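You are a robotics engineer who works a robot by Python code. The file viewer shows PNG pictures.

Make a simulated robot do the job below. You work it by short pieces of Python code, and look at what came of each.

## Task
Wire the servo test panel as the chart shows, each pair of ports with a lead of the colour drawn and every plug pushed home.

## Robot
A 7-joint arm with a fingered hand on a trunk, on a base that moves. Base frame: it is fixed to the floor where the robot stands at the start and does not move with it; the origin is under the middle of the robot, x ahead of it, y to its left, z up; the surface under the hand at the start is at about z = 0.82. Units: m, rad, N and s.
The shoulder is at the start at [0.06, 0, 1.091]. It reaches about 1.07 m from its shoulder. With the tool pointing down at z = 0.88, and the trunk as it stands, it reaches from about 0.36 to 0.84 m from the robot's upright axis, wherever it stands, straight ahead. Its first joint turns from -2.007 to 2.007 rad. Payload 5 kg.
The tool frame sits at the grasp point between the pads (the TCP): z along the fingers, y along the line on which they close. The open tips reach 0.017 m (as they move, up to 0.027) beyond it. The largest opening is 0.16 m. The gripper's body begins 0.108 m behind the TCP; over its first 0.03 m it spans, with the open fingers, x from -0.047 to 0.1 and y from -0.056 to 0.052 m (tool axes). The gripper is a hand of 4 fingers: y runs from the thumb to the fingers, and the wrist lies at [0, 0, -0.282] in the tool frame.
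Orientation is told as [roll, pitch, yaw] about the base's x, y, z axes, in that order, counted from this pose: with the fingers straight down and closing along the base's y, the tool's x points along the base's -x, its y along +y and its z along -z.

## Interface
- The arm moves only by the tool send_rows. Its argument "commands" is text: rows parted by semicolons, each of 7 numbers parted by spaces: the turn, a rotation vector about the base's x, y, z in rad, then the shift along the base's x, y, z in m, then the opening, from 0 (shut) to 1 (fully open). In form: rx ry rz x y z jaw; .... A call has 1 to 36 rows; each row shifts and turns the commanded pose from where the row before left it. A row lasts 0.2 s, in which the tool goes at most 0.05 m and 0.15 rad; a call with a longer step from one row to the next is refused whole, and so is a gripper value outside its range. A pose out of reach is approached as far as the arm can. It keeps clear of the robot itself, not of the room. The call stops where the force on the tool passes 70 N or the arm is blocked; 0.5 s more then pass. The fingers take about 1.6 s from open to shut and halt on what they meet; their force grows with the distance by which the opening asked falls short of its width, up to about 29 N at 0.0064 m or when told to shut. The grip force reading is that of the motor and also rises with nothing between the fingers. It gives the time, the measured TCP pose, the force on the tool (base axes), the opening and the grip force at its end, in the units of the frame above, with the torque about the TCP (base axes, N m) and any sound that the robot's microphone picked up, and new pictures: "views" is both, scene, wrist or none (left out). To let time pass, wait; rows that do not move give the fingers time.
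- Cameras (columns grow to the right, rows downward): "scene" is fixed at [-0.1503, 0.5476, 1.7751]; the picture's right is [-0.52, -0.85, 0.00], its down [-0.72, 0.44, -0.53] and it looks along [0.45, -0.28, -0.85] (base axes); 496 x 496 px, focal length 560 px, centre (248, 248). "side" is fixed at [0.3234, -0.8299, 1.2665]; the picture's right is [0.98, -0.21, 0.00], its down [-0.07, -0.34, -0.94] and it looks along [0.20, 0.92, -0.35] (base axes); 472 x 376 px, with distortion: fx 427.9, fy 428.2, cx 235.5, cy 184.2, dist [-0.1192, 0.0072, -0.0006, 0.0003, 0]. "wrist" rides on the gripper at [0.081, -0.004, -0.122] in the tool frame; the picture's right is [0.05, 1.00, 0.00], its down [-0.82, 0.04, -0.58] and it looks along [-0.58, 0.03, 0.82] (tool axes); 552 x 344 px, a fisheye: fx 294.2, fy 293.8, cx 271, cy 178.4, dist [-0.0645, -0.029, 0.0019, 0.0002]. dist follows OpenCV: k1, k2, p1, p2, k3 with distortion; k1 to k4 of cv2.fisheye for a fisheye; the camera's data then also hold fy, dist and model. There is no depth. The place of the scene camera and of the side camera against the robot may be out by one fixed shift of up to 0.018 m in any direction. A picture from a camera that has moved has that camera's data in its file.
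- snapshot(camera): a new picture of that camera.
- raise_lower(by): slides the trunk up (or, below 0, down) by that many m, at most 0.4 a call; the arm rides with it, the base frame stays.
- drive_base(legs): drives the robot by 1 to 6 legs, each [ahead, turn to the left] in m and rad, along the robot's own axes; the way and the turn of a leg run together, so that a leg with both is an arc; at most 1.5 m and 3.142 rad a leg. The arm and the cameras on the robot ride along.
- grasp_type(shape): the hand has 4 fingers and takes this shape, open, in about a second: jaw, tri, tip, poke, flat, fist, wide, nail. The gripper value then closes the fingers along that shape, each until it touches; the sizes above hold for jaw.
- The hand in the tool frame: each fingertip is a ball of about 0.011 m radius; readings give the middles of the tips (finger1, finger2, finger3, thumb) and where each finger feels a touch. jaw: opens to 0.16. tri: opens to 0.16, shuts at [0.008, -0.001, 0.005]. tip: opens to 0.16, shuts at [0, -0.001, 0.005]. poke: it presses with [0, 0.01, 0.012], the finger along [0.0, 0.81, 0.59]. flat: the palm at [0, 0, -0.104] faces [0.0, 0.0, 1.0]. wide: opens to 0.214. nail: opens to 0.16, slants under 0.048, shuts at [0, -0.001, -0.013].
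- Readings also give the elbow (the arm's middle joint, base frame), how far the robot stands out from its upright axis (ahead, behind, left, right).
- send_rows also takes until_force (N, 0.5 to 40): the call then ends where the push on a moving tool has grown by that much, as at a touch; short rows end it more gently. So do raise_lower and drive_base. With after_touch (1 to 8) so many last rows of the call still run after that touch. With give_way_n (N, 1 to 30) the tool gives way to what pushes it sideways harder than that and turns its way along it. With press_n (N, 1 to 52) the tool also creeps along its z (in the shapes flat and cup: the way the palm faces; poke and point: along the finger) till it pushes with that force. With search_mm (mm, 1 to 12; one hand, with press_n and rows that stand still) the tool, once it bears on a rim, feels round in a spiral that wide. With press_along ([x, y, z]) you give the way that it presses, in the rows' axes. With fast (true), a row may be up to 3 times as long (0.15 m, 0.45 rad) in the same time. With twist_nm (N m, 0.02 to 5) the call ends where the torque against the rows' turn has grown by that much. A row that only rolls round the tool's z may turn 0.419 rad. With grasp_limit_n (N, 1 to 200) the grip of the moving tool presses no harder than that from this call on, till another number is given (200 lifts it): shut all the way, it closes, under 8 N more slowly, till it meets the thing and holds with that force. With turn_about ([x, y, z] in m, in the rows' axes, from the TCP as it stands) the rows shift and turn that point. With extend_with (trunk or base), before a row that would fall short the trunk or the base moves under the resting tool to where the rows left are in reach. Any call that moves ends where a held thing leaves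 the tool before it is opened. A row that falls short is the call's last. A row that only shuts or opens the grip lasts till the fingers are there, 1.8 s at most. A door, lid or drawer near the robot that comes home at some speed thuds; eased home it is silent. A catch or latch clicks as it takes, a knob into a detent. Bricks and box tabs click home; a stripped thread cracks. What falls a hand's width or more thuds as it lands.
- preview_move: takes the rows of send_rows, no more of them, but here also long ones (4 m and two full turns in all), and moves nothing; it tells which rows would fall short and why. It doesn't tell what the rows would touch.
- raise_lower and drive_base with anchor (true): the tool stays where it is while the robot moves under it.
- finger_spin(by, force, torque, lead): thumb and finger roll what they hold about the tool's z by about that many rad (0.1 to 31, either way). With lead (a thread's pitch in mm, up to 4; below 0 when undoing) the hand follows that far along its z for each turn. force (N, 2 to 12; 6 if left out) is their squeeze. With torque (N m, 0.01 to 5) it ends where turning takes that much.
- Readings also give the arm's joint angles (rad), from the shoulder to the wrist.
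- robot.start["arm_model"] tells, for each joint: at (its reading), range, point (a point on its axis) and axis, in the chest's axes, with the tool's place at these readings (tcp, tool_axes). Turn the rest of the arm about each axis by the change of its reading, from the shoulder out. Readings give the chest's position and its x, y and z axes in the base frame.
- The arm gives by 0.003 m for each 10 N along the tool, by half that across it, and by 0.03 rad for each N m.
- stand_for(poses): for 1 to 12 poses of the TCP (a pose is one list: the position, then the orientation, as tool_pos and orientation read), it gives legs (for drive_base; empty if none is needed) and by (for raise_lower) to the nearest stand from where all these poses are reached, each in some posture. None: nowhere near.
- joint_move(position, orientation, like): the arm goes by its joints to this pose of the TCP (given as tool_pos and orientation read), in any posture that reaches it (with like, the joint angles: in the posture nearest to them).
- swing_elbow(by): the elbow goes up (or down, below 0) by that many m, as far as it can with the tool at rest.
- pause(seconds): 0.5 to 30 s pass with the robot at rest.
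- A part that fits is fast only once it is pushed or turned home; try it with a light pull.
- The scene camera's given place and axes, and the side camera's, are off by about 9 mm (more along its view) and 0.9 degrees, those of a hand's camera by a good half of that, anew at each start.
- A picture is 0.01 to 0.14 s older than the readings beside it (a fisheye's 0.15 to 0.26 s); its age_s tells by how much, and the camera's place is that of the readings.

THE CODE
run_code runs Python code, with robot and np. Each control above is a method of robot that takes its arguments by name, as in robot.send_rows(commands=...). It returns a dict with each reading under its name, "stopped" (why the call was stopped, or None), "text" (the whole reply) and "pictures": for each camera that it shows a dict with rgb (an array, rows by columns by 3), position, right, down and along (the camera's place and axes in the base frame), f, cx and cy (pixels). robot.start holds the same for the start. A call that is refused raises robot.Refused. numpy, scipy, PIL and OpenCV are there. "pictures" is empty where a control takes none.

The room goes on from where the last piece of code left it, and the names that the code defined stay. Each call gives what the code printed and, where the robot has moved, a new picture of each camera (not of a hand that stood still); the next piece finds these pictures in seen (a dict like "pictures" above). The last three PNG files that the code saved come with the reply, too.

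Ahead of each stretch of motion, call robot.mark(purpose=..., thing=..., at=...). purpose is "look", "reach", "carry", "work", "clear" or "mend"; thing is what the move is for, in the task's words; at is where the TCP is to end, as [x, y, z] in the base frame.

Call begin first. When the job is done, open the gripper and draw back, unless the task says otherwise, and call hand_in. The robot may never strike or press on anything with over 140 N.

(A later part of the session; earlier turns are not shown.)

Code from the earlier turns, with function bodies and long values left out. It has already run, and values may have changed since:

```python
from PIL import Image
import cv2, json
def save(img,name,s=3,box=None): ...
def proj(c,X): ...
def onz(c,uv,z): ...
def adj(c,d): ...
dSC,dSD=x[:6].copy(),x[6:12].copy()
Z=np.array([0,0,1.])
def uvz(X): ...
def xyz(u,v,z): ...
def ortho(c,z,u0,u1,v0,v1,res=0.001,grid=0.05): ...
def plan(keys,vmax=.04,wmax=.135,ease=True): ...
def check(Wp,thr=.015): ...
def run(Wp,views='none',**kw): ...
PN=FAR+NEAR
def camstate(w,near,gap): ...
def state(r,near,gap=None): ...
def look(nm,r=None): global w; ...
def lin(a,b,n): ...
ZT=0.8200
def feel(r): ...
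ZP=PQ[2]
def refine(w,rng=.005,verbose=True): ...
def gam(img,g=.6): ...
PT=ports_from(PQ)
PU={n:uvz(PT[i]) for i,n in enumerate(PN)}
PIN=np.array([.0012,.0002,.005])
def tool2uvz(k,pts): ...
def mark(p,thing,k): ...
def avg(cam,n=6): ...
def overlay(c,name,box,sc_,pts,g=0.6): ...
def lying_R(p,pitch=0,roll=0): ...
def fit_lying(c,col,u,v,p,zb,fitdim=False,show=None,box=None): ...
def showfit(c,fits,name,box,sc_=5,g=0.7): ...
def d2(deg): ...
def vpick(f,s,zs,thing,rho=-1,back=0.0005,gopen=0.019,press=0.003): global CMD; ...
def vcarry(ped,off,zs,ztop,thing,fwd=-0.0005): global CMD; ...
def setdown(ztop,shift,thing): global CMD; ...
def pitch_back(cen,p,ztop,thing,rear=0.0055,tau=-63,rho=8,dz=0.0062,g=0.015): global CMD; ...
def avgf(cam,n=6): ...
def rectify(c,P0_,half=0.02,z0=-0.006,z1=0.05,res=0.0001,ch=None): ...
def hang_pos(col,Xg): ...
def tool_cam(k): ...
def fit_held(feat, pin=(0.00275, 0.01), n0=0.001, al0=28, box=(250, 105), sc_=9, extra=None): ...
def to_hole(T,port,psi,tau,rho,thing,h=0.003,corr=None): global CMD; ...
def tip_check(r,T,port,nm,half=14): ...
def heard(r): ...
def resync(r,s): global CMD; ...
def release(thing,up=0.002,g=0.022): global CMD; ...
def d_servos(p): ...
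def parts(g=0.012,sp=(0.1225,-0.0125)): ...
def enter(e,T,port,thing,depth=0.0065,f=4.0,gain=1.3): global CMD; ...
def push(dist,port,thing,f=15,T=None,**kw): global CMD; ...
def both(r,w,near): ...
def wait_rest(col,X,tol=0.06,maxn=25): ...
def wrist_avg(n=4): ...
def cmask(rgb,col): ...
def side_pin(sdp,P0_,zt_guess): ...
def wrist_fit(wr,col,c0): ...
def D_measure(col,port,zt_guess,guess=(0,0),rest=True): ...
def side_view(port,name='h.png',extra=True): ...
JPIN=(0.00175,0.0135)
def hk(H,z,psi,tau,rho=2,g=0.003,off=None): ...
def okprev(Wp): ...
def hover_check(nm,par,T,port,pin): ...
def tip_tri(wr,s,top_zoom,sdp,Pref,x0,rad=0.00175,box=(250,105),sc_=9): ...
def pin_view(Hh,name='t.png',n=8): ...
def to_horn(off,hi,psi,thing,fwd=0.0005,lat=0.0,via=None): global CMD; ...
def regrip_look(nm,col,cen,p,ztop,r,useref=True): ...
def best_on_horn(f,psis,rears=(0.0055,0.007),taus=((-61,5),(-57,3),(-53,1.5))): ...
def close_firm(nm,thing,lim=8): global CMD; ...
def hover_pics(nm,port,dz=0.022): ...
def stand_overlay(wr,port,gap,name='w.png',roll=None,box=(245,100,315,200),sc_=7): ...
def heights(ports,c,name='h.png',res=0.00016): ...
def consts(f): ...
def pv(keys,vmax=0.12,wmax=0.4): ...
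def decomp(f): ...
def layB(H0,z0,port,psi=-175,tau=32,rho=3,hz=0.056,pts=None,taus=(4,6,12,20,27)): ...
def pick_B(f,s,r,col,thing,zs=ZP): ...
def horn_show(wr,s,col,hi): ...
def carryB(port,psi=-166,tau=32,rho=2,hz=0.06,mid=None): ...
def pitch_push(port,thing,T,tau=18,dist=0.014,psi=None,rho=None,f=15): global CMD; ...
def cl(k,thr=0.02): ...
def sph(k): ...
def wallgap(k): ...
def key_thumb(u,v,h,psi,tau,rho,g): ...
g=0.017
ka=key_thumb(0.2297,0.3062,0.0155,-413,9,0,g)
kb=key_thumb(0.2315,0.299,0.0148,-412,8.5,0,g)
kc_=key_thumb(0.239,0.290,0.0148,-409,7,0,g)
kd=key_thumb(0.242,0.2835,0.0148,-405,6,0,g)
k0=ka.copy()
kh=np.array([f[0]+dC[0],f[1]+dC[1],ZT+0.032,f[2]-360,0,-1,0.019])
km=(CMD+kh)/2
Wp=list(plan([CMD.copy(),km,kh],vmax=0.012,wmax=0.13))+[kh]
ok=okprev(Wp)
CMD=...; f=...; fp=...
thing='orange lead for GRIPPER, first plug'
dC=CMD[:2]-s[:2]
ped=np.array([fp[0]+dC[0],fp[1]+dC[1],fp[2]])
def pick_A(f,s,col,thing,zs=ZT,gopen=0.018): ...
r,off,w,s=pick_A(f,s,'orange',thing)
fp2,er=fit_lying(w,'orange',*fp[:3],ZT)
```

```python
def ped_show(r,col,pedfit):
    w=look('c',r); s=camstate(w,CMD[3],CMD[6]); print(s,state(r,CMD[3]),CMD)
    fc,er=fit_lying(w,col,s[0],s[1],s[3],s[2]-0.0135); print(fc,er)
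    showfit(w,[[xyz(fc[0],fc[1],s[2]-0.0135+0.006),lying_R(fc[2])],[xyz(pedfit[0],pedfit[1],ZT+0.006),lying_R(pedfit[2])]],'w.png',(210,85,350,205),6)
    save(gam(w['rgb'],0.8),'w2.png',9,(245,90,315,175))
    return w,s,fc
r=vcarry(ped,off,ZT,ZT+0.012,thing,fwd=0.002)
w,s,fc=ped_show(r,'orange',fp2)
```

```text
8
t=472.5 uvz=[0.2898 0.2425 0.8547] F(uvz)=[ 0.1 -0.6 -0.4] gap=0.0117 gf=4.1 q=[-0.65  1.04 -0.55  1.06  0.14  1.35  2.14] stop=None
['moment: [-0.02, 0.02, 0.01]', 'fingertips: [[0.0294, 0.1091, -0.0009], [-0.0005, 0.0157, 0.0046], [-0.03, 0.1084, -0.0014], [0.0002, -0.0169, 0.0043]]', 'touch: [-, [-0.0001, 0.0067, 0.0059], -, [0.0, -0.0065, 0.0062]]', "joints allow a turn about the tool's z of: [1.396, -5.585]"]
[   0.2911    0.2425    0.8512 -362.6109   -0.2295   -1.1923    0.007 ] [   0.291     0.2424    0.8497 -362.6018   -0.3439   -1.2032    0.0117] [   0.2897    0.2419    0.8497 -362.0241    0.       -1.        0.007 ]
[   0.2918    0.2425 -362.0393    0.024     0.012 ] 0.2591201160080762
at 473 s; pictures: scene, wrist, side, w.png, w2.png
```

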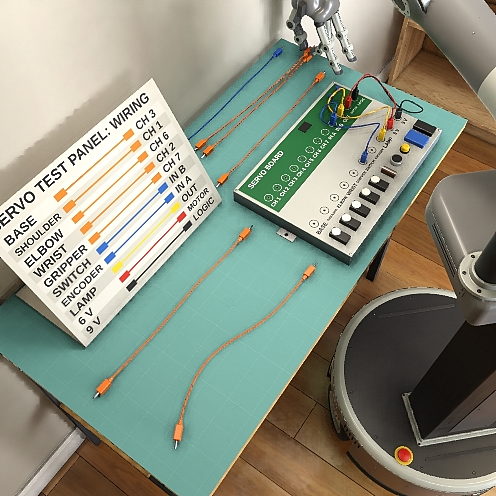

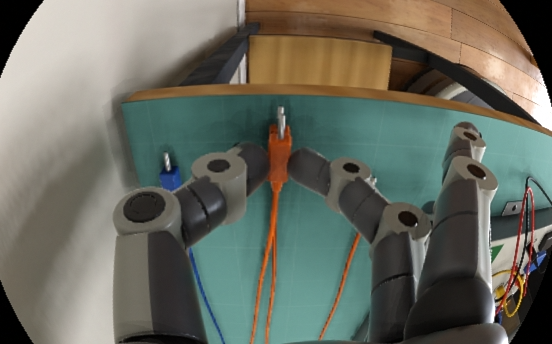

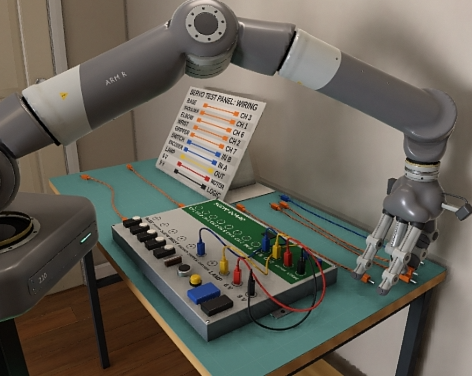

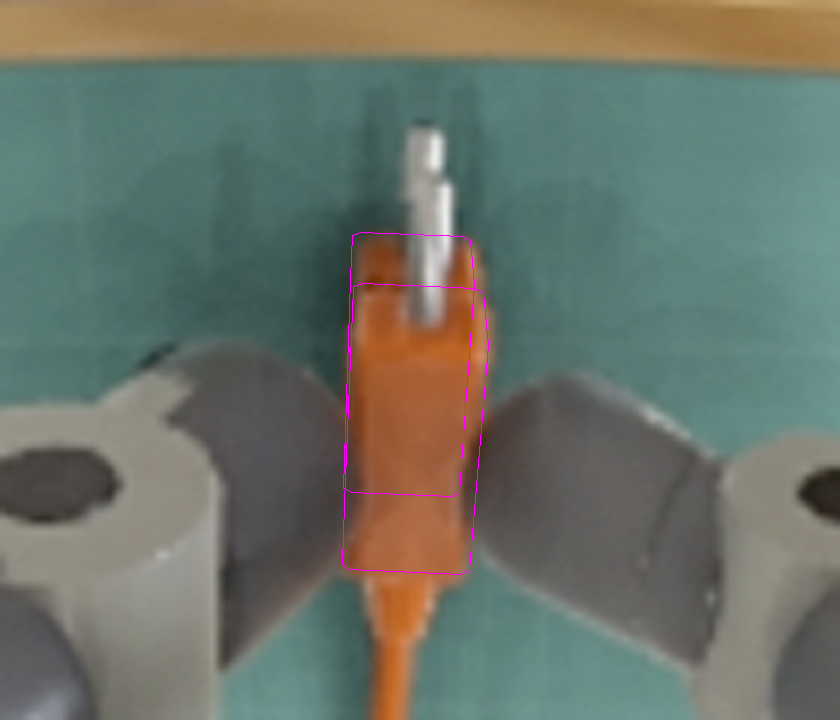

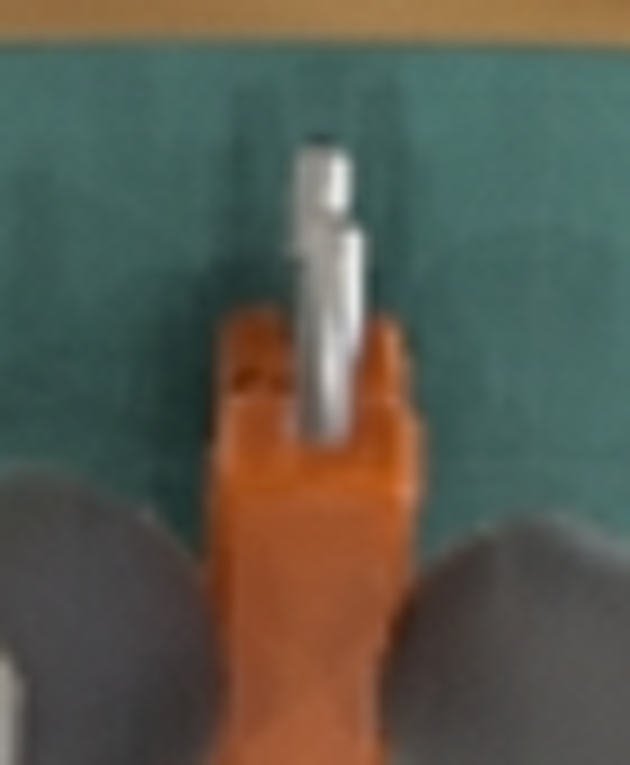

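```python
shift=np.array([-0.003,0.0])
cen=CMD[:2]+np.array([-0.0004,0.0002])+shift
kt=np.array([cen[0]-0.007,cen[1],ZT+0.018,-360,-62,8,0.016]); print(cl(kt),wallgap(kt))
res_=pv([CMD.copy(),kt],vmax=0.03,wmax=0.13)
if 'every row is in reach' in res_[1]:
    r=setdown(ZT+0.012,shift,thing)
    r=pitch_back(cen,0,ZT+0.012,thing,rear=0.0062,tau=-62,rho=8,dz=0.006,g=0.016)
    out=regrip_look('o5r','orange',cen,-2,ZT+0.012,r,useref=False); print(CMD)
```

```text
{'fing/table': 9, 'thumb/table': 4, 'f2d/table': 18, 'thd/table': 10, 'thk/table': 19, 'sp3/table': 5, 'sp3d/table': 12, 'sp3d/panel': 4} (np.float64(26.6), 'wr')
every row is in reach
t=474.0 uvz=[0.2872 0.242  0.85  ] F(uvz)=[-0.3 -1.   1.7] gap=0.0116 gf=3.5 q=[-0.66  1.04 -0.54  1.07  0.14  1.33  2.15] stop=None
['moment: [-0.02, -0.04, 0.01]', 'fingertips: [[0.0294, 0.1091, -0.0009], [-0.0005, 0.0157, 0.0046], [-0.03, 0.1084, -0.0014], [0.0002, -0.0169, 0.0043]]', 'touch: [-, [-0.0003, 0.0062, 0.0057], -, [-0.0005, -0.0059, 0.0062]]', "joints allow a turn about the tool's z of: [1.396, -5.585]"]
t=476.8 uvz=[0.2778 0.2428 0.84  ] F(uvz)=[-0.7 -0.6  0.2] gap=0.0162 gf=0.1 q=[-1.31  1.49 -1.13  1.21 -0.21  1.07  2.83] stop=None
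['moment: [0.0, 0.02, 0.02]', 'fingertips: [[0.0299, 0.1245, -0.0157], [0.0, 0.0184, 0.007], [-0.0299, 0.1251, -0.0152], [0.0005, -0.0204, 0.0047]]', "joints allow a turn about the tool's z of: [0.524, -6.283]"]
plug [ 0.2892  0.2414 -2.5548] rms 0.18 from rear 5.1 left -0.8 above axis 1.2 relyaw -2.6
[   0.2805    0.2421    0.838  -360.      -62.        8.        0.016 ]
at 477 s; pictures: scene, wrist, side, w.png
```

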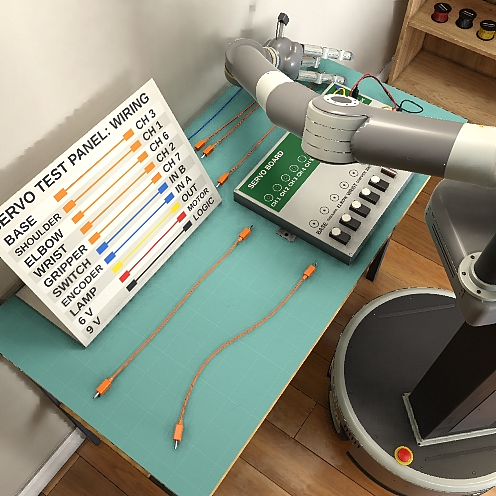

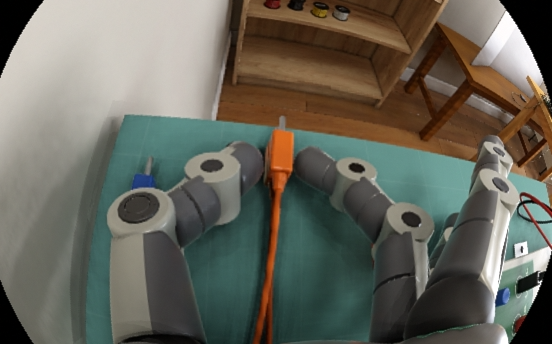

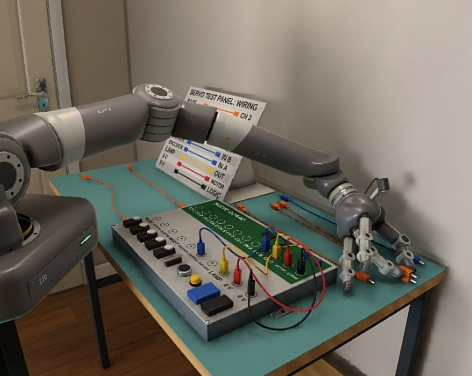

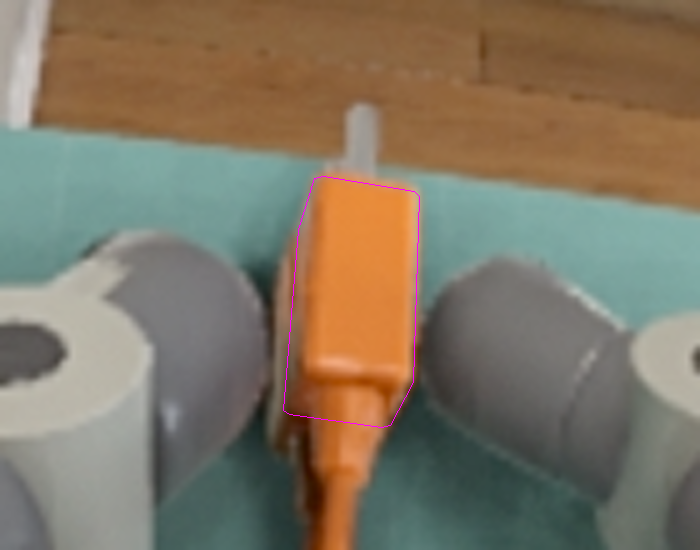

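```python
r,w=close_firm('o5f',thing)
scp=adj(avg('scene',4),dSC)
im=ortho(scp,ZT+0.006,-0.22,0.1,0.13,0.36,0.0005); Image.fromarray(np.asarray(im).astype(np.uint8)).save('o.png')
g=CMD[6]
k1=CMD.copy(); k1[2]+=0.018; k1[0]-=0.003
ksl=[CMD.copy(),k1,np.array([0.258,0.24,ZT+0.09,-360,-54,6,g]),np.array([0.185,0.235,ZT+0.215,-362,-32,4,g]),np.array([0.065,0.228,ZT+0.315,-364,-8,2,g]),np.array([-0.04,0.215,ZT+0.365,-364,4,0,g]),np.array([-0.06,0.19,ZT+0.425,-355,4,0,g]),
     hk((-0.10,0.08),1.275,-290,-3,g=g),hk((-0.10,-0.02),1.27,-215,2,g=g),hk((-0.095,-0.08),1.25,-180,4,g=g)]
Wp=plan(ksl,vmax=0.028,wmax=0.12)
check(Wp); print(min(wallgap(k) for k in Wp)); print(okprev(Wp[:36])) 
```

```text
t=478.3 uvz=[0.2775 0.2425 0.8403] F(uvz)=[ 0.3 -0.6  1.4] gap=0.0101 gf=8.0 q=[-1.31  1.49 -1.13  1.21 -0.21  1.07  2.83] stop=None
['moment: [-0.02, 0.21, -0.06]', 'fingertips: [[0.0302, 0.1061, -0.0011], [-0.0006, 0.0134, 0.0071], [-0.0303, 0.1084, -0.0018], [0.0002, -0.0172, 0.0038]]', 'touch: [-, [0.0017, 0.005, 0.0055], [-0.0378, 0.1073, 0.0024], [-0.001, -0.0069, 0.0042]]', "joints allow a turn about the tool's z of: [0.524, -6.283]"]
rows 48 tight: {'fing/table': (9, 0), 'thumb/table': (4, 0), 'thd/table': (11, 0), 'sp3/table': (-6, 0), 'sp3d/table': (4, 0)}
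(np.float64(26.6), 'wr')
every row is in reach
True
at 478 s; pictures: scene, wrist, side, w2.png, o.png
```

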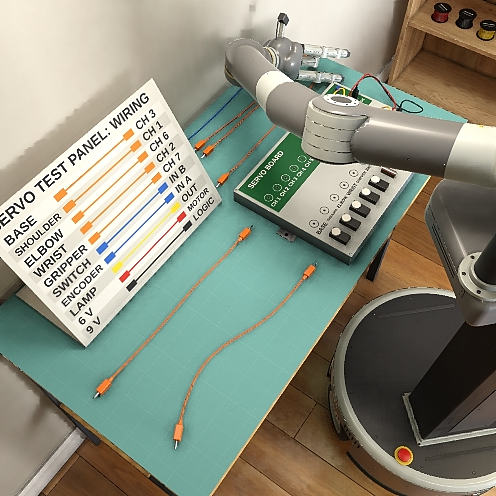

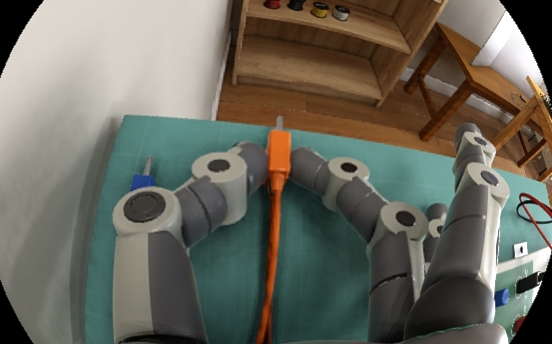

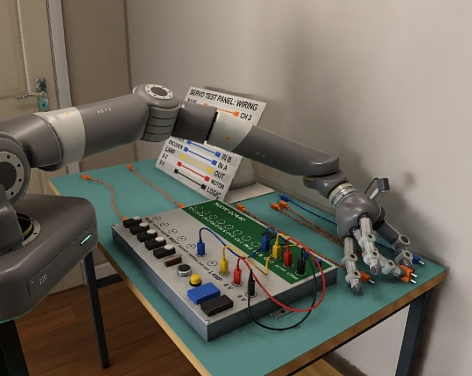

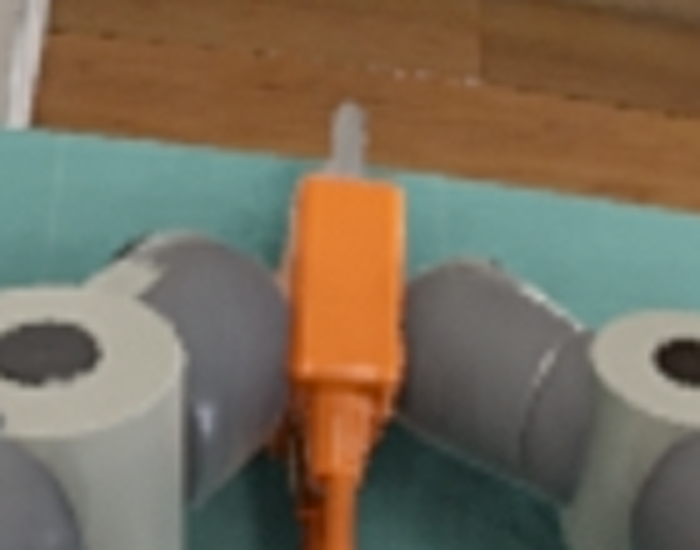

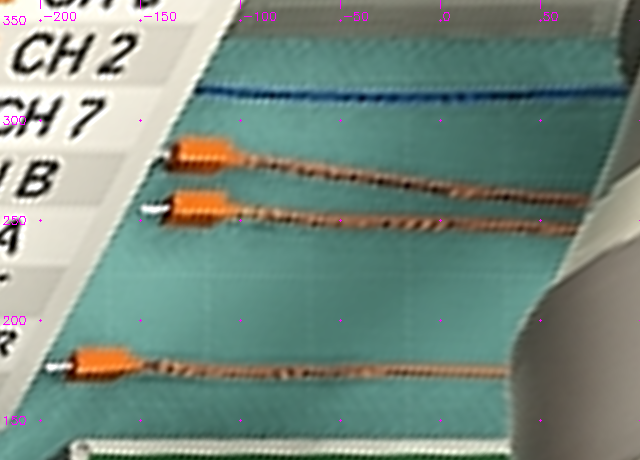

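```python
ksl=[CMD.copy(),k1,np.array([0.258,0.242,ZT+0.09,-360,-54,6,g]),np.array([0.185,0.245,ZT+0.215,-363,-32,4,g]),np.array([0.065,0.25,ZT+0.315,-368,-6,2,g]),np.array([-0.05,0.252,ZT+0.362,-374,10,-2,g]),np.array([-0.072,0.235,ZT+0.42,-368,10,-3,g]),
     hk((-0.11,0.12),1.272,-310,0,g=g),hk((-0.105,0.0),1.27,-228,1,g=g),hk((-0.095,-0.078),1.252,-178,4,g=g)]
Wp=plan(ksl,vmax=0.026,wmax=0.11)
check(Wp); print(min(wallgap(k) for k in Wp))
n_,t=pv(ksl,vmax=0.06,wmax=0.25); print(n_)
if 'every row is in reach' in t:
    mark('carry','orange lead for GRIPPER',ksl[-1])
    r=run(Wp,views='wrist'); CMD=ksl[-1].copy(); feel(r)
    robot.pause(seconds=5)
    X=hang_pos('orange',xyz(-0.095,-0.078,0.905)); print(np.round(X,4))
```

```text
rows 54 tight: {'fing/table': (9, 0), 'thumb/table': (4, 0), 'thd/table': (11, 0), 'sp3/table': (-6, 0), 'sp3d/table': (4, 0)}
(np.float64(16.3), 'wr')
every row is in reach
24
t=484.2 uvz=[-0.0762  0.1927  1.2715] F(uvz)=[-0.1 -0.3 -0.4] gap=0.0106 gf=8.0 q=[-1.13  0.68 -0.71  0.61 -0.5   2.58  1.71] stop=None
t=490.1 uvz=[-0.1399 -0.0795  1.2583] F(uvz)=[0.2 0.8 0. ] gap=0.0091 gf=7.9 q=[-1.55 -0.18 -0.24  1.69 -0.77  1.98 -0.18] stop=None
['moment: [0.01, 0.0, 0.01]', 'fingertips: [[0.0295, 0.0951, 0.005], [0.0004, 0.0136, 0.0057], [-0.0302, 0.0992, 0.003], [-0.0004, -0.0156, 0.0029]]', 'touch: [-, [0.0007, 0.0059, 0.0058], -, [-0.0011, -0.0058, 0.0042]]', "joints allow a turn about the tool's z of: [3.142, -2.793]"]
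[-0.1019 -0.0725  0.9105]
at 495 s; pictures: scene, wrist, side
```

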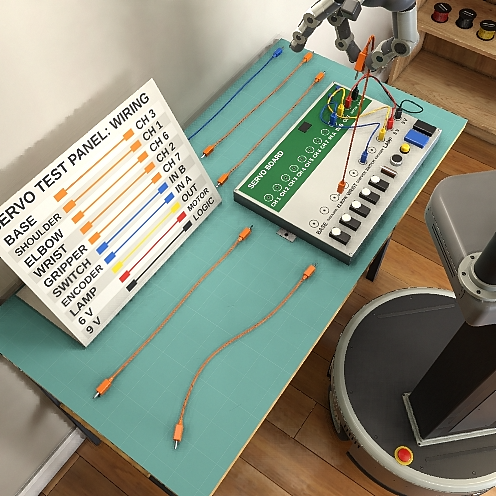

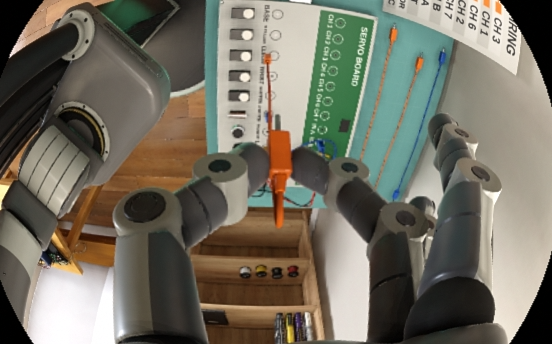

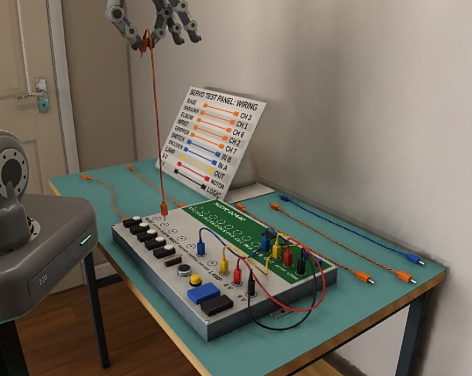

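```python
ks=layB((-0.092,-0.084),1.2265,'CH7',psi=-175,tau=32,rho=2,hz=0.058,pts=[(0,0,0),(0.002,0.045,-0.021),(0.012,0.115,-0.065),(0.045,0.18,-0.13),(0.112,0.195,-0.21)])
Wp=plan(ks,vmax=0.022,wmax=0.1)
check(Wp); ok=okprev(Wp); print(ok)
if ok:
    mark('carry','orange lead to CH 7',ks[-1])
    r=run(list(Wp)+[ks[-1]],views='wrist'); CMD=ks[-1].copy(); feel(r)
    w,wr,s,sdp=hover_pics('o5h','CH7')
```

```text
rows 25 tight: {}
every row is in reach
True
t=500.4 uvz=[0.0232 0.0533 0.9189] F(uvz)=[0.5 0.2 0.2] gap=0.0091 gf=8.1 q=[-1.45  0.43 -0.43  2.05 -0.78  0.98  0.3 ] stop=None
['moment: [-0.02, 0.0, -0.01]', 'fingertips: [[0.0295, 0.0951, 0.005], [0.0004, 0.0136, 0.0057], [-0.0302, 0.0992, 0.003], [-0.0004, -0.0156, 0.0029]]', 'touch: [-, [0.0001, 0.0063, 0.0061], -, [-0.0013, -0.0062, 0.0034]]', "joints allow a turn about the tool's z of: [2.967, -3.491]"]
rings ['CH6', 'CH7', 'INA', 'GRIPPER', 'SWITCH', 'ENCODER', 'LAMP'] d [-0.1 -0.1  1.7  0.3 -1.1  1.3] rms 0.09
[   0.0252    0.0547    0.9157 -175.2467   32.1726    1.8521    0.005 ] [   0.0248    0.0538    0.914  -175.2034   32.1033    1.796     0.0091]
side axis [0.59 0.8 ] centre col 740 12.5 px/mm; z=0 at row 735
at 501 s; pictures: scene, wrist, side, w.png
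```

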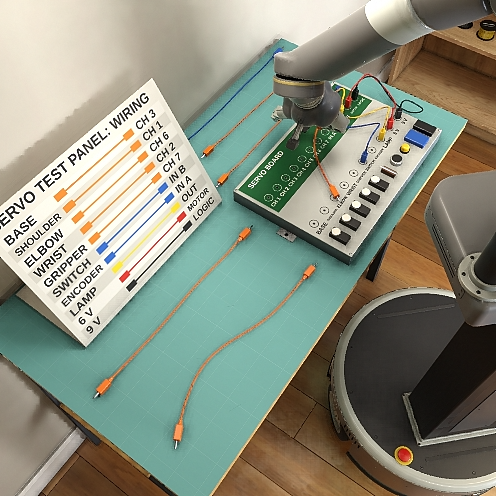

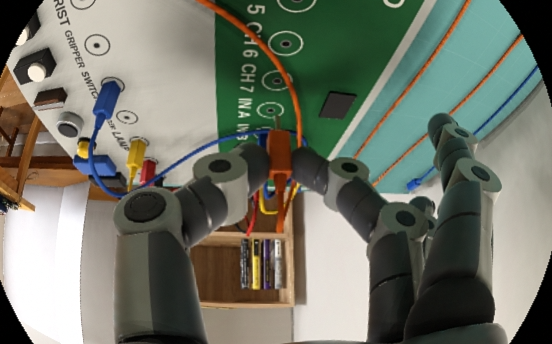

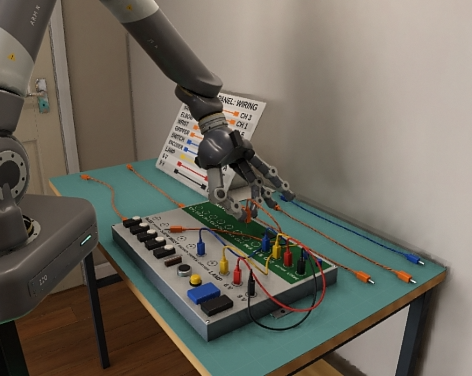

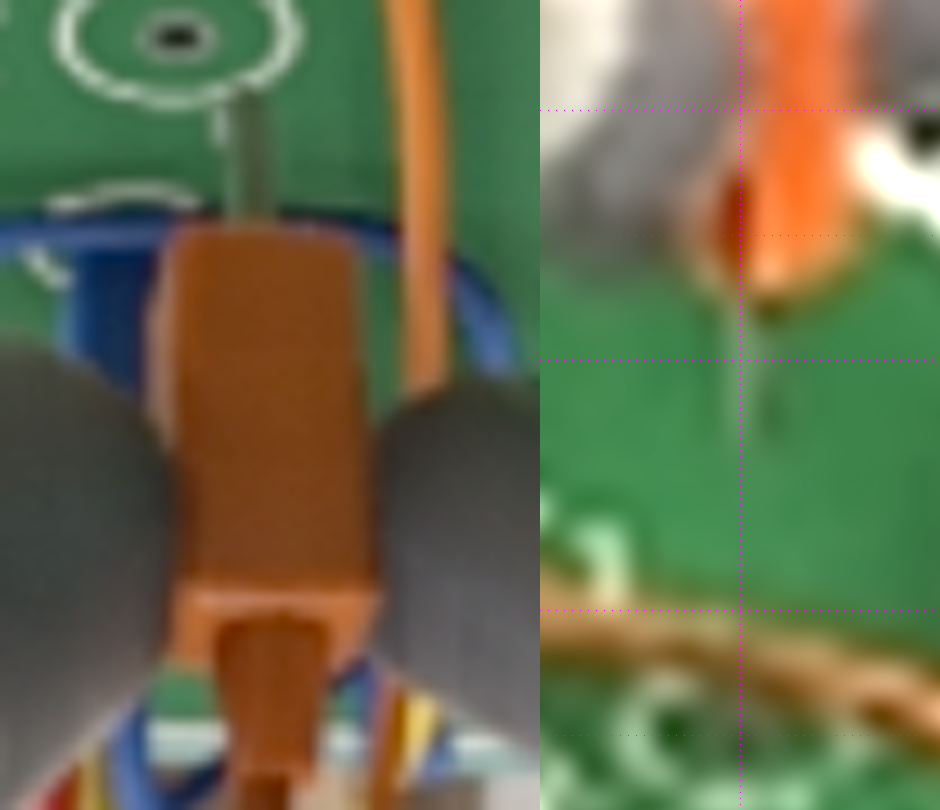

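```python
Hh=PT[PN.index('CH7')]
par,T1=fit_held(dict(tip=(246,86),fl=(172,229),fr=(352,229),rl=(182,590),rr=(378,592)),pin=JPIN,n0=0.001,al0=32)
print(tool2uvz(s,[T1+PIN])[0]-PU['CH7'])
T2=tip_tri(wr,s,(246,86),sdp,Hh+Z*0.024,0.00105)
T=(T1+T2)/2
tau=float(np.clip(par[3],30,34)); rho=float(np.clip(-par[4],1.5,4))
r=to_hole(T,'CH7',-175,tau,rho,'orange plug to CH 7',corr=np.array([-0.0014,0,-0.0005]))
w,wr,s,e=tip_check(r,T,'CH7','o5t'); print(state(r,CMD[3]),CMD)
pin_view(Hh,'p.png')
```

```text
par [ 3.2  0.1  5.6 34.7 -3.2  1.4] sd [0.4 0.1 0.8 0.7 0.3 1.4] tip [ 0.0177 -0.0014  0.0265] res [-0.3  0.   0.   0.   0.   0.6  0.6  0.3 -0.7 -0.7 -0.5  0.4  0.2]
[0.0013 0.0005 0.0273]
tip [0.0242 0.0543 0.8842] rel ref [1.1 0.5 3.7] T [ 0.0177 -0.0013  0.0261] len 31.6 ang 34.0
t=502.3 uvz=[0.0216 0.0531 0.895 ] F(uvz)=[-0.3  0.2  0.5] gap=0.0091 gf=7.7 q=[-1.47  0.48 -0.44  2.07 -0.81  0.92  0.41] stop=None
rings ['CH5', 'CH6', 'CH7', 'WRIST', 'GRIPPER', 'SWITCH', 'ENCODER'] d [-1.5  0.1  0.3 -0.5 -3.1  2.3] rms 0.15
state [   0.0235    0.0541    0.8921 -175.1919   34.0603    3.3433    0.005 ] tip err mm [0.5 0.8 3.9]
[   0.0233    0.0537    0.8902 -175.3635   33.977     3.1373    0.0091] [   0.0217    0.0534    0.8907 -175.       34.        3.2302    0.005 ]
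[0.59 0.8 ]
[ 0.43 -0.9 ]
at 502 s; pictures: scene, wrist, side, t.png, p.png
```

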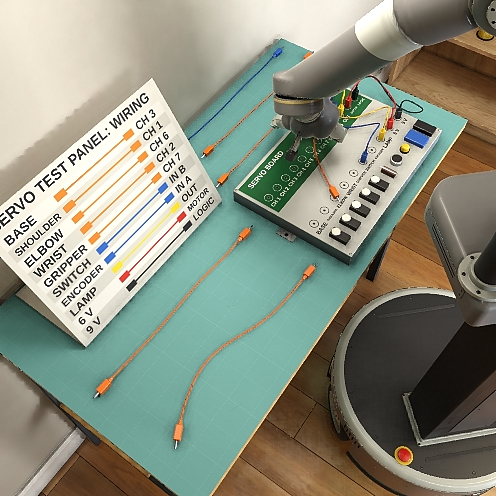

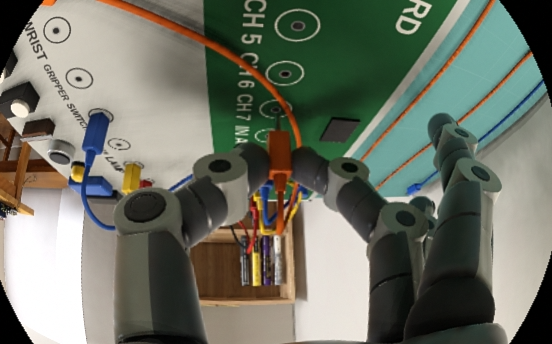

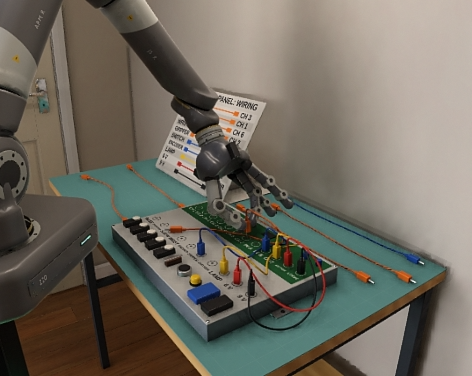

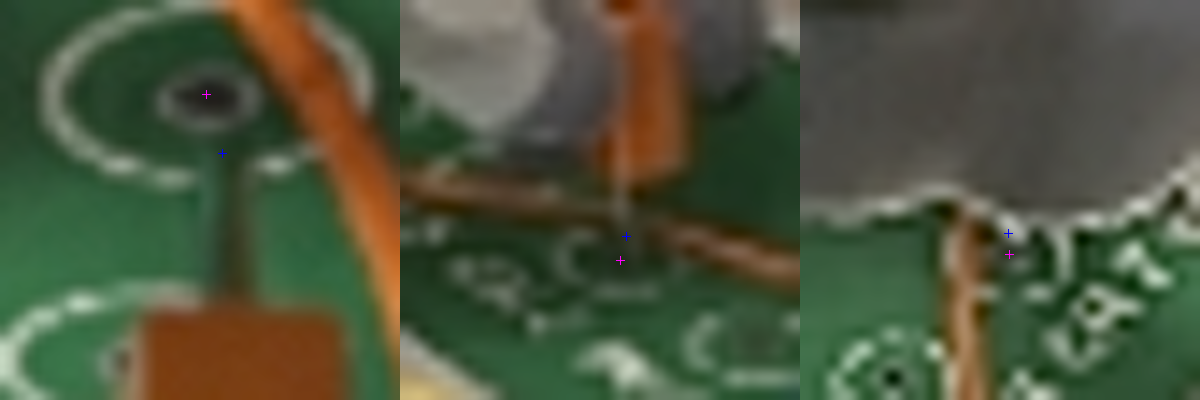

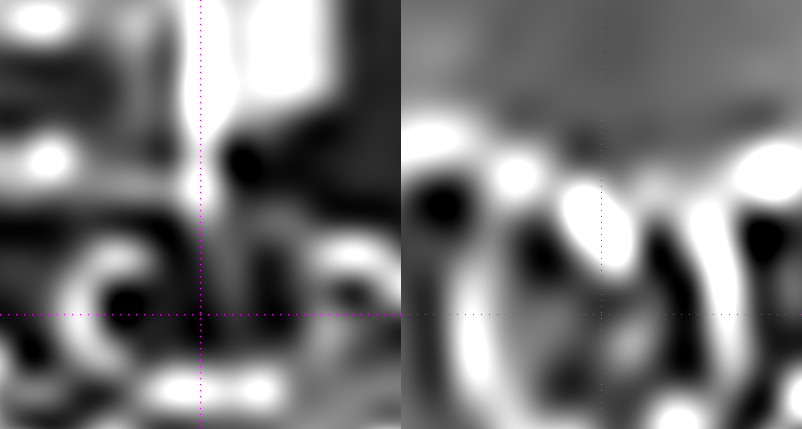

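```python
def cord_rel(wr,col,port,zs=(0.0015,0.0045,0.008),rows=range(85,150,5),x0=276,x1=320):
    m=cmask(wr['rgb'],col)
    for y in rows:
        seg=m[y,x0:x1]; 
        if seg.max()<=0: continue
        i=np.argmax(seg); lo=max(i-4,0); ww=np.clip(seg[lo:i+5]-0.4*seg[i],0,None); x=x0+lo+(ww*np.arange(len(ww))).sum()/ww.sum()
        print(y,round(x,1),[np.round((uvz(np.ravel(onz(wr,np.array([x,y]),ZP+z)))-PU[port])[:2]*1000,1).tolist() for z in zs])
cord_rel(wr,'orange','CH7',rows=range(90,130,4),x0=272)
cord_rel(wr,'orange','CH7',rows=range(130,150,4),x0=293)
```

```text
90 274.1 [[-20.4, -3.5], [-24.2, -4.2], [-28.7, -4.9]]
94 276.8 [[-16.9, -1.6], [-20.9, -2.3], [-25.5, -3.1]]
98 279.5 [[-13.3, 0.4], [-17.4, -0.4], [-22.1, -1.3]]
102 281.9 [[-9.6, 2.4], [-13.8, 1.5], [-18.7, 0.6]]
106 284.5 [[-5.8, 4.5], [-10.0, 3.6], [-15.1, 2.5]]
110 286.8 [[-1.7, 6.6], [-6.1, 5.6], [-11.3, 4.5]]
114 289.7 [[2.4, 9.1], [-2.1, 8.0], [-7.4, 6.8]]
118 291.5 [[6.9, 11.0], [2.2, 9.9], [-3.3, 8.6]]
122 293.1 [[11.5, 12.9], [6.6, 11.8], [1.0, 10.4]]
126 294.6 [[16.3, 14.9], [11.3, 13.6], [5.5, 12.2]]
130 295.9 [[21.4, 16.8], [16.3, 15.5], [10.3, 14.0]]
134 296.8 [[26.7, 18.5], [21.4, 17.2], [15.2, 15.6]]
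138 297.7 [[32.4, 20.3], [26.9, 18.9], [20.5, 17.3]]
142 298.4 [[38.3, 22.1], [32.6, 20.7], [26.0, 19.0]]
146 299.0 [[44.6, 23.9], [38.7, 22.4], [31.9, 20.6]]
at 502 s; pictures: none, as the robot has not moved
```

```python
e=np.array([0.0007,0.0008,0.0033])
r,w,wr,s,dep=enter(e,T,'CH7','orange plug into CH 7',depth=0.0062,f=4.0,gain=1.2); feel(r)
print(CMD,s,state(r,CMD[3]))
if dep>0.003 and not r['stopped']:
    tip=tool2uvz(CMD,[T+PIN])[0]
    k=CMD.copy(); k[3]=-155; k[:3]+=tip-tool2uvz(k,[T+PIN])[0]; print(k-CMD)
    check([k,k])
    mark('work','orange plug into CH 7',k)
    r=run(list(lin(CMD,k,5))+[k],views='wrist'); CMD=k.copy(); feel(r)
    w=look('o5y',r); wr,ob=refine(w); s=camstate(wr,CMD[3],CMD[6]); print(s)
overlay(wr,'w.png',(235,80,335,190),7,[Hh],0.6)
```

```text
t=503.9 uvz=[0.0201 0.0527 0.8927] F(uvz)=[ 0.1 -0.2  1.8] gap=0.0090 gf=7.7 q=[-1.48  0.49 -0.44  2.07 -0.81  0.91  0.42] stop=stopped in row 5: the force on the tool changed by as much as was asked; the commanded pose now lies on the row's line, as far along as the tool got
rings ['CH5', 'CH6', 'CH7', 'WRIST', 'GRIPPER', 'SWITCH', 'ENCODER'] d [-0.7 -0.3  0.7  0.1 -5.1  2.6] rms 0.11
tip depth mm -1.1 []
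['moment: [0.01, 0.02, 0.02]', 'fingertips: [[0.0295, 0.0951, 0.005], [0.0004, 0.0136, 0.0057], [-0.0302, 0.0992, 0.003], [-0.0004, -0.0156, 0.0029]]', 'touch: [-, [-0.0002, 0.0054, 0.0059], -, [0.0006, -0.0055, 0.0039]]', "joints allow a turn about the tool's z of: [2.618, -3.491]"]
[   0.0208    0.0524    0.8871 -175.       34.        3.2302    0.005 ] [   0.022     0.0532    0.8893 -175.1042   34.0542    3.4157    0.005 ] [   0.0219    0.0533    0.8879 -175.3635   33.977     3.1373    0.009 ]
at 504 s; pictures: scene, wrist, side, w.png
```

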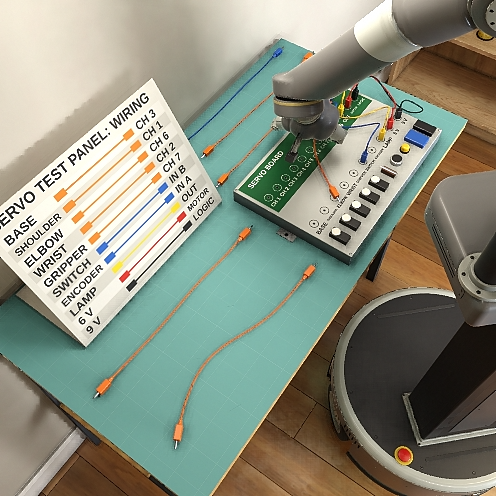

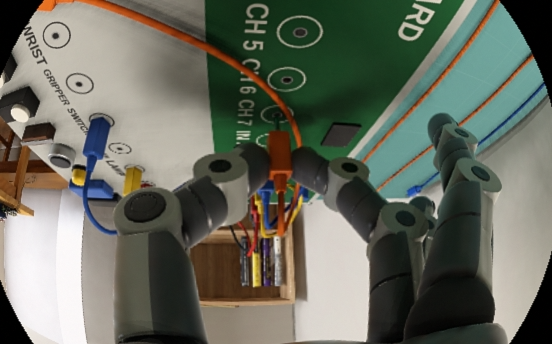

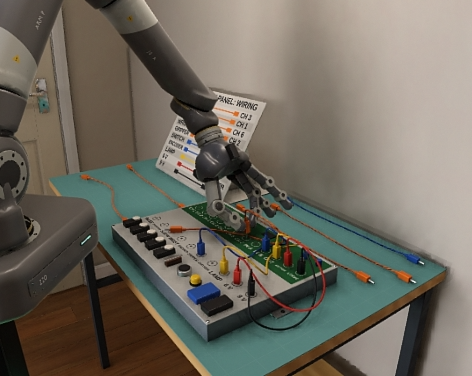

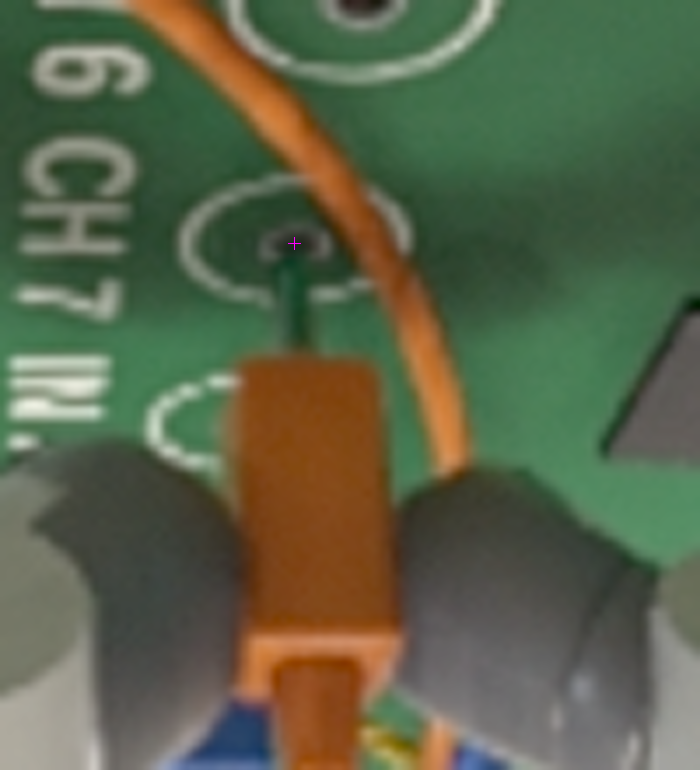

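```python
def tip_zoom(Hh,name='z.png',hw=16):
    wa=wrist_avg(8); q=proj(wr,Hh).ravel(); x0=int(round(q[0]))-hw; y0=int(round(q[1]))-10
    A=np.array(wa['rgb'],float)[y0:y0+32,x0:x0+2*hw]
    A=np.clip((A-np.percentile(A,1))/(np.percentile(A,97)-np.percentile(A,1)),0,1)**0.7
    im1=cv2.resize((A*255).astype(np.uint8),None,fx=18,fy=18,interpolation=cv2.INTER_CUBIC)
    c=((q-np.array([x0,y0])+0.5)*18).astype(int); cv2.drawMarker(im1,(int(c[0]),int(c[1])),(255,0,255),cv2.MARKER_CROSS,9,1)
    sd=adj(avgf('side',10),dSD)
    Y,xs,zs,e_=rectify(sd,Hh,half=0.016,z0=-0.008,z1=0.024,res=0.032/576)
    Y=np.clip((Y-np.percentile(Y,1))/(np.percentile(Y,97)-np.percentile(Y,1)),0,1)**0.7
    im2=cv2.resize((Y*255).astype(np.uint8),(576,576)).copy(); im2[::6,288]=(255,0,255); im2[432,::8]=(255,0,255)
    Image.fromarray(np.hstack([im1,im2])).save(name); print('hole px',c,'side axis',np.round(e_,2),'18 px/mm centre col',im1.shape[1]+288)
tip_zoom(Hh)
```

```text
hole px [288 193] side axis [0.59 0.8 ] 18 px/mm centre col 864
at 504 s; pictures: z.png
```

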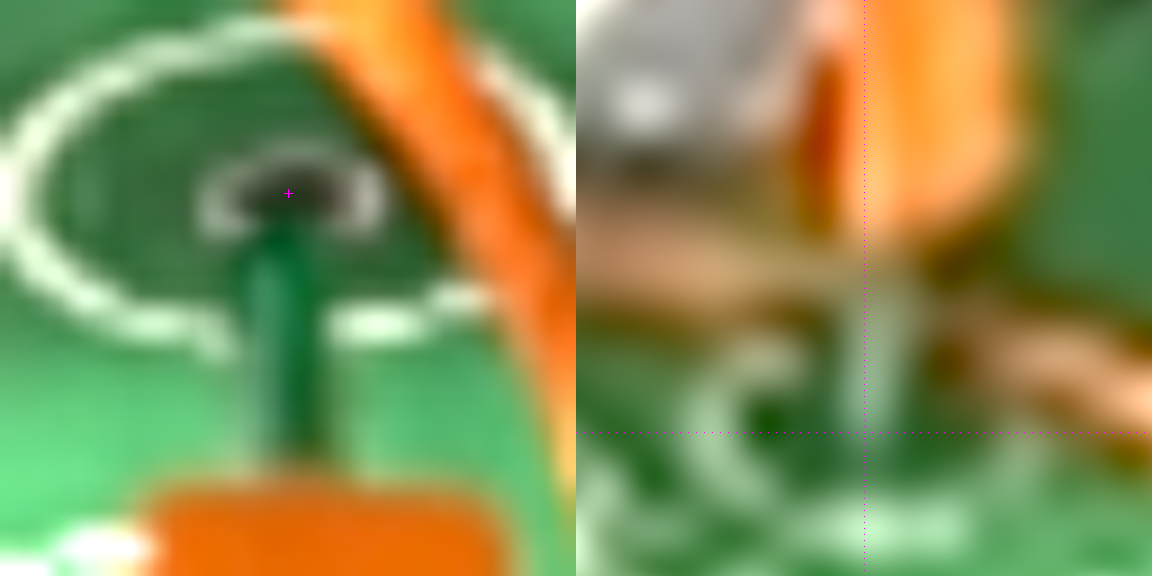

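```python
T=np.array([0.0166,-0.0014,0.0270])
tip=tool2uvz(CMD,[T+PIN])[0]+np.array([-0.0012,0.0003,0.0035])
k1=CMD.copy(); k1[2]+=0.003
k=CMD.copy(); k[3]=-156; k[4]=33; k[:3]+=tip-tool2uvz(k,[T+PIN])[0]; print(k-CMD)
check([k,k])
mark('mend','orange plug into CH 7',k)
r=run([CMD]+list(lin(k1,k,4))+[k,k],views='wrist'); CMD=k.copy(); feel(r)
w,wr,s,e=tip_check(r,T,'CH7','o5t'); print(state(r,CMD[3]),CMD)
tip_zoom(Hh)
```

```text
[-0.0005  0.0001  0.0035 19.     -1.      0.      0.    ]
rows 1 tight: {'sp1/panel': (15, 0)}
t=505.4 uvz=[0.0202 0.0509 0.8959] F(uvz)=[ 0.3  0.2 -0.4] gap=0.0089 gf=8.0 q=[-1.49  0.38 -0.45  2.23 -0.96  0.68  0.39] stop=None
['moment: [0.0, 0.0, -0.01]', 'fingertips: [[0.0295, 0.0951, 0.005], [0.0004, 0.0136, 0.0057], [-0.0302, 0.0992, 0.003], [-0.0004, -0.0156, 0.0029]]', 'touch: [-, [0.0003, 0.0061, 0.006], -, [-0.0011, -0.0056, 0.0039]]', "joints allow a turn about the tool's z of: [2.793, -3.491]"]
rings ['CH5', 'CH6', 'CH7', 'INA', 'GRIPPER', 'SWITCH', 'ENCODER', 'LAMP'] d [-1.   0.2  0.6  2.4 -1.1  3. ] rms 0.14
state [   0.0221    0.0532    0.8918 -156.4389   33.0568    3.1433    0.005 ] tip err mm [-0.4  0.   3.6]
[   0.0216    0.052     0.8911 -156.5743   33.0527    2.9786    0.0089] [   0.0204    0.0525    0.8906 -156.       33.        3.2302    0.005 ]
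hole px [295 196] side axis [0.59 0.8 ] 18 px/mm centre col 864
at 505 s; pictures: scene, wrist, side, t.png, z.png
```

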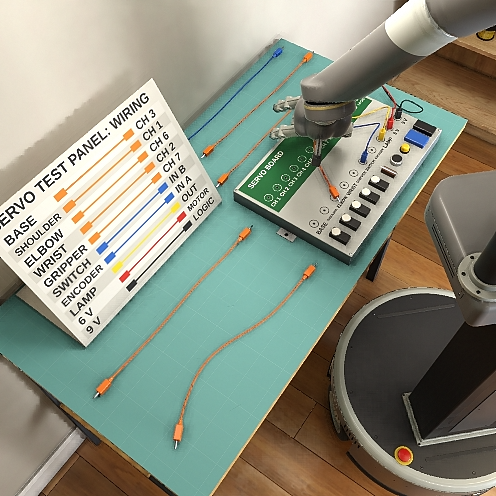

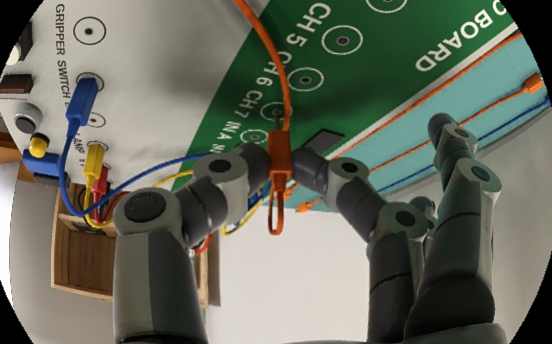

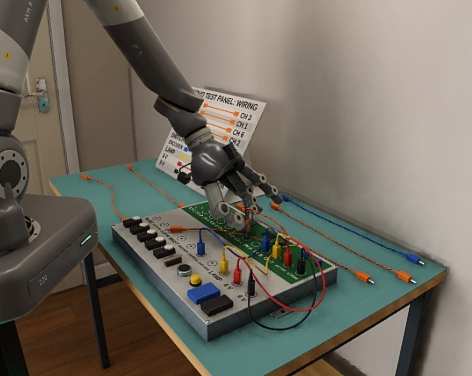

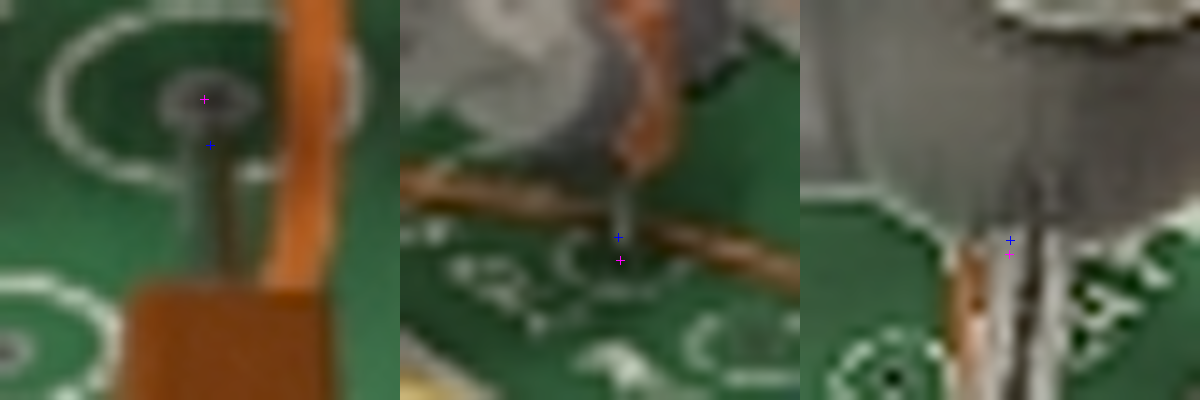

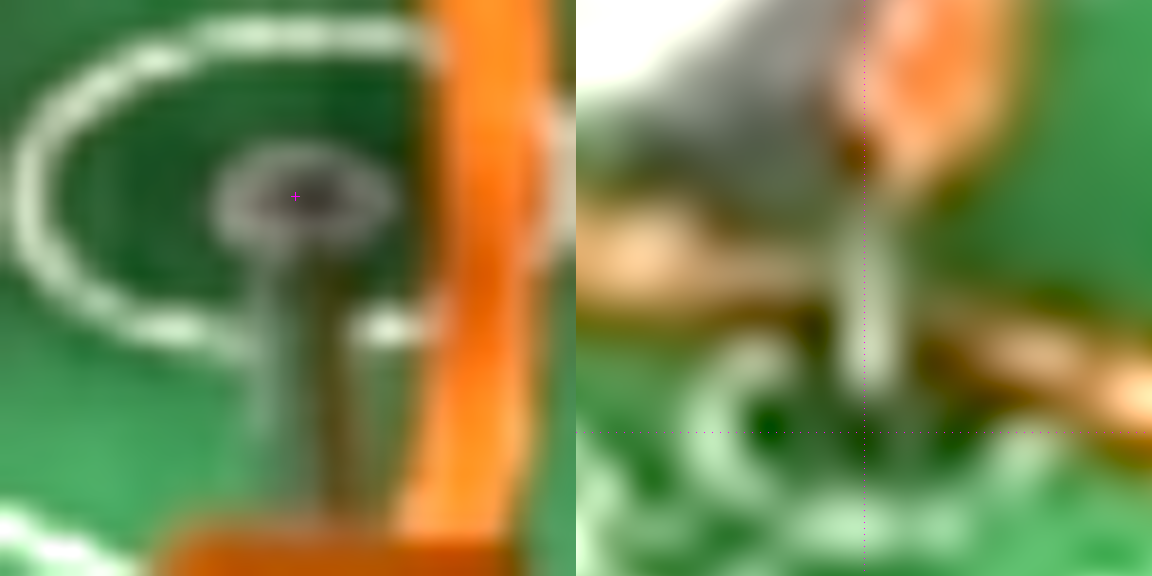

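```python
cord_rel(wr,'orange','CH7',rows=range(70,131,5),x0=272)
sd=adj(avgf('side',6),dSD)
pts=[]
m=cmask(wr['rgb'],'orange')
for y in (80,100,115,128):
    seg=m[y,272:320]; i=np.argmax(seg); lo=max(i-4,0); ww=np.clip(seg[lo:i+5]-0.4*seg[i],0,None); x=272+lo+(ww*np.arange(len(ww))).sum()/ww.sum()
    for z in (0.0015,0.0045,0.008): pts.append(np.ravel(onz(wr,np.array([x,y]),ZP+z)))
q=proj(sd,Hh).ravel(); box=(int(q[0])-32,int(q[1])-35,int(q[0])+40,int(q[1])+15)
c=dict(sd); c['rgb']=np.clip(sd['rgb'],0,255).astype(np.uint8); overlay(c,'t.png',box,14,pts)
```

```text
70 280.4 [[-35.6, -15.7], [-38.4, -17.4], [-41.7, -19.3]]
75 282.5 [[-32.6, -13.0], [-35.5, -14.7], [-38.9, -16.7]]
80 283.2 [[-29.3, -10.8], [-32.3, -12.6], [-35.8, -14.7]]
85 284.3 [[-25.9, -8.3], [-29.0, -10.2], [-32.6, -12.4]]
90 285.5 [[-22.4, -5.7], [-25.6, -7.7], [-29.3, -10.0]]
95 286.2 [[-18.6, -3.3], [-21.9, -5.3], [-25.8, -7.7]]
100 286.8 [[-14.6, -0.7], [-18.1, -2.8], [-22.1, -5.3]]
105 286.9 [[-10.4, 1.7], [-14.0, -0.5], [-18.2, -3.0]]
110 286.5 [[-5.8, 3.9], [-9.5, 1.7], [-13.9, -0.9]]
115 286.3 [[-1.0, 6.4], [-4.9, 4.1], [-9.4, 1.4]]
120 286.2 [[3.9, 9.1], [-0.1, 6.7], [-4.8, 3.9]]
125 285.7 [[9.3, 11.6], [5.1, 9.1], [0.2, 6.2]]
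130 284.5 [[15.1, 13.9], [10.7, 11.3], [5.6, 8.4]]
at 505 s; pictures: t.png
```

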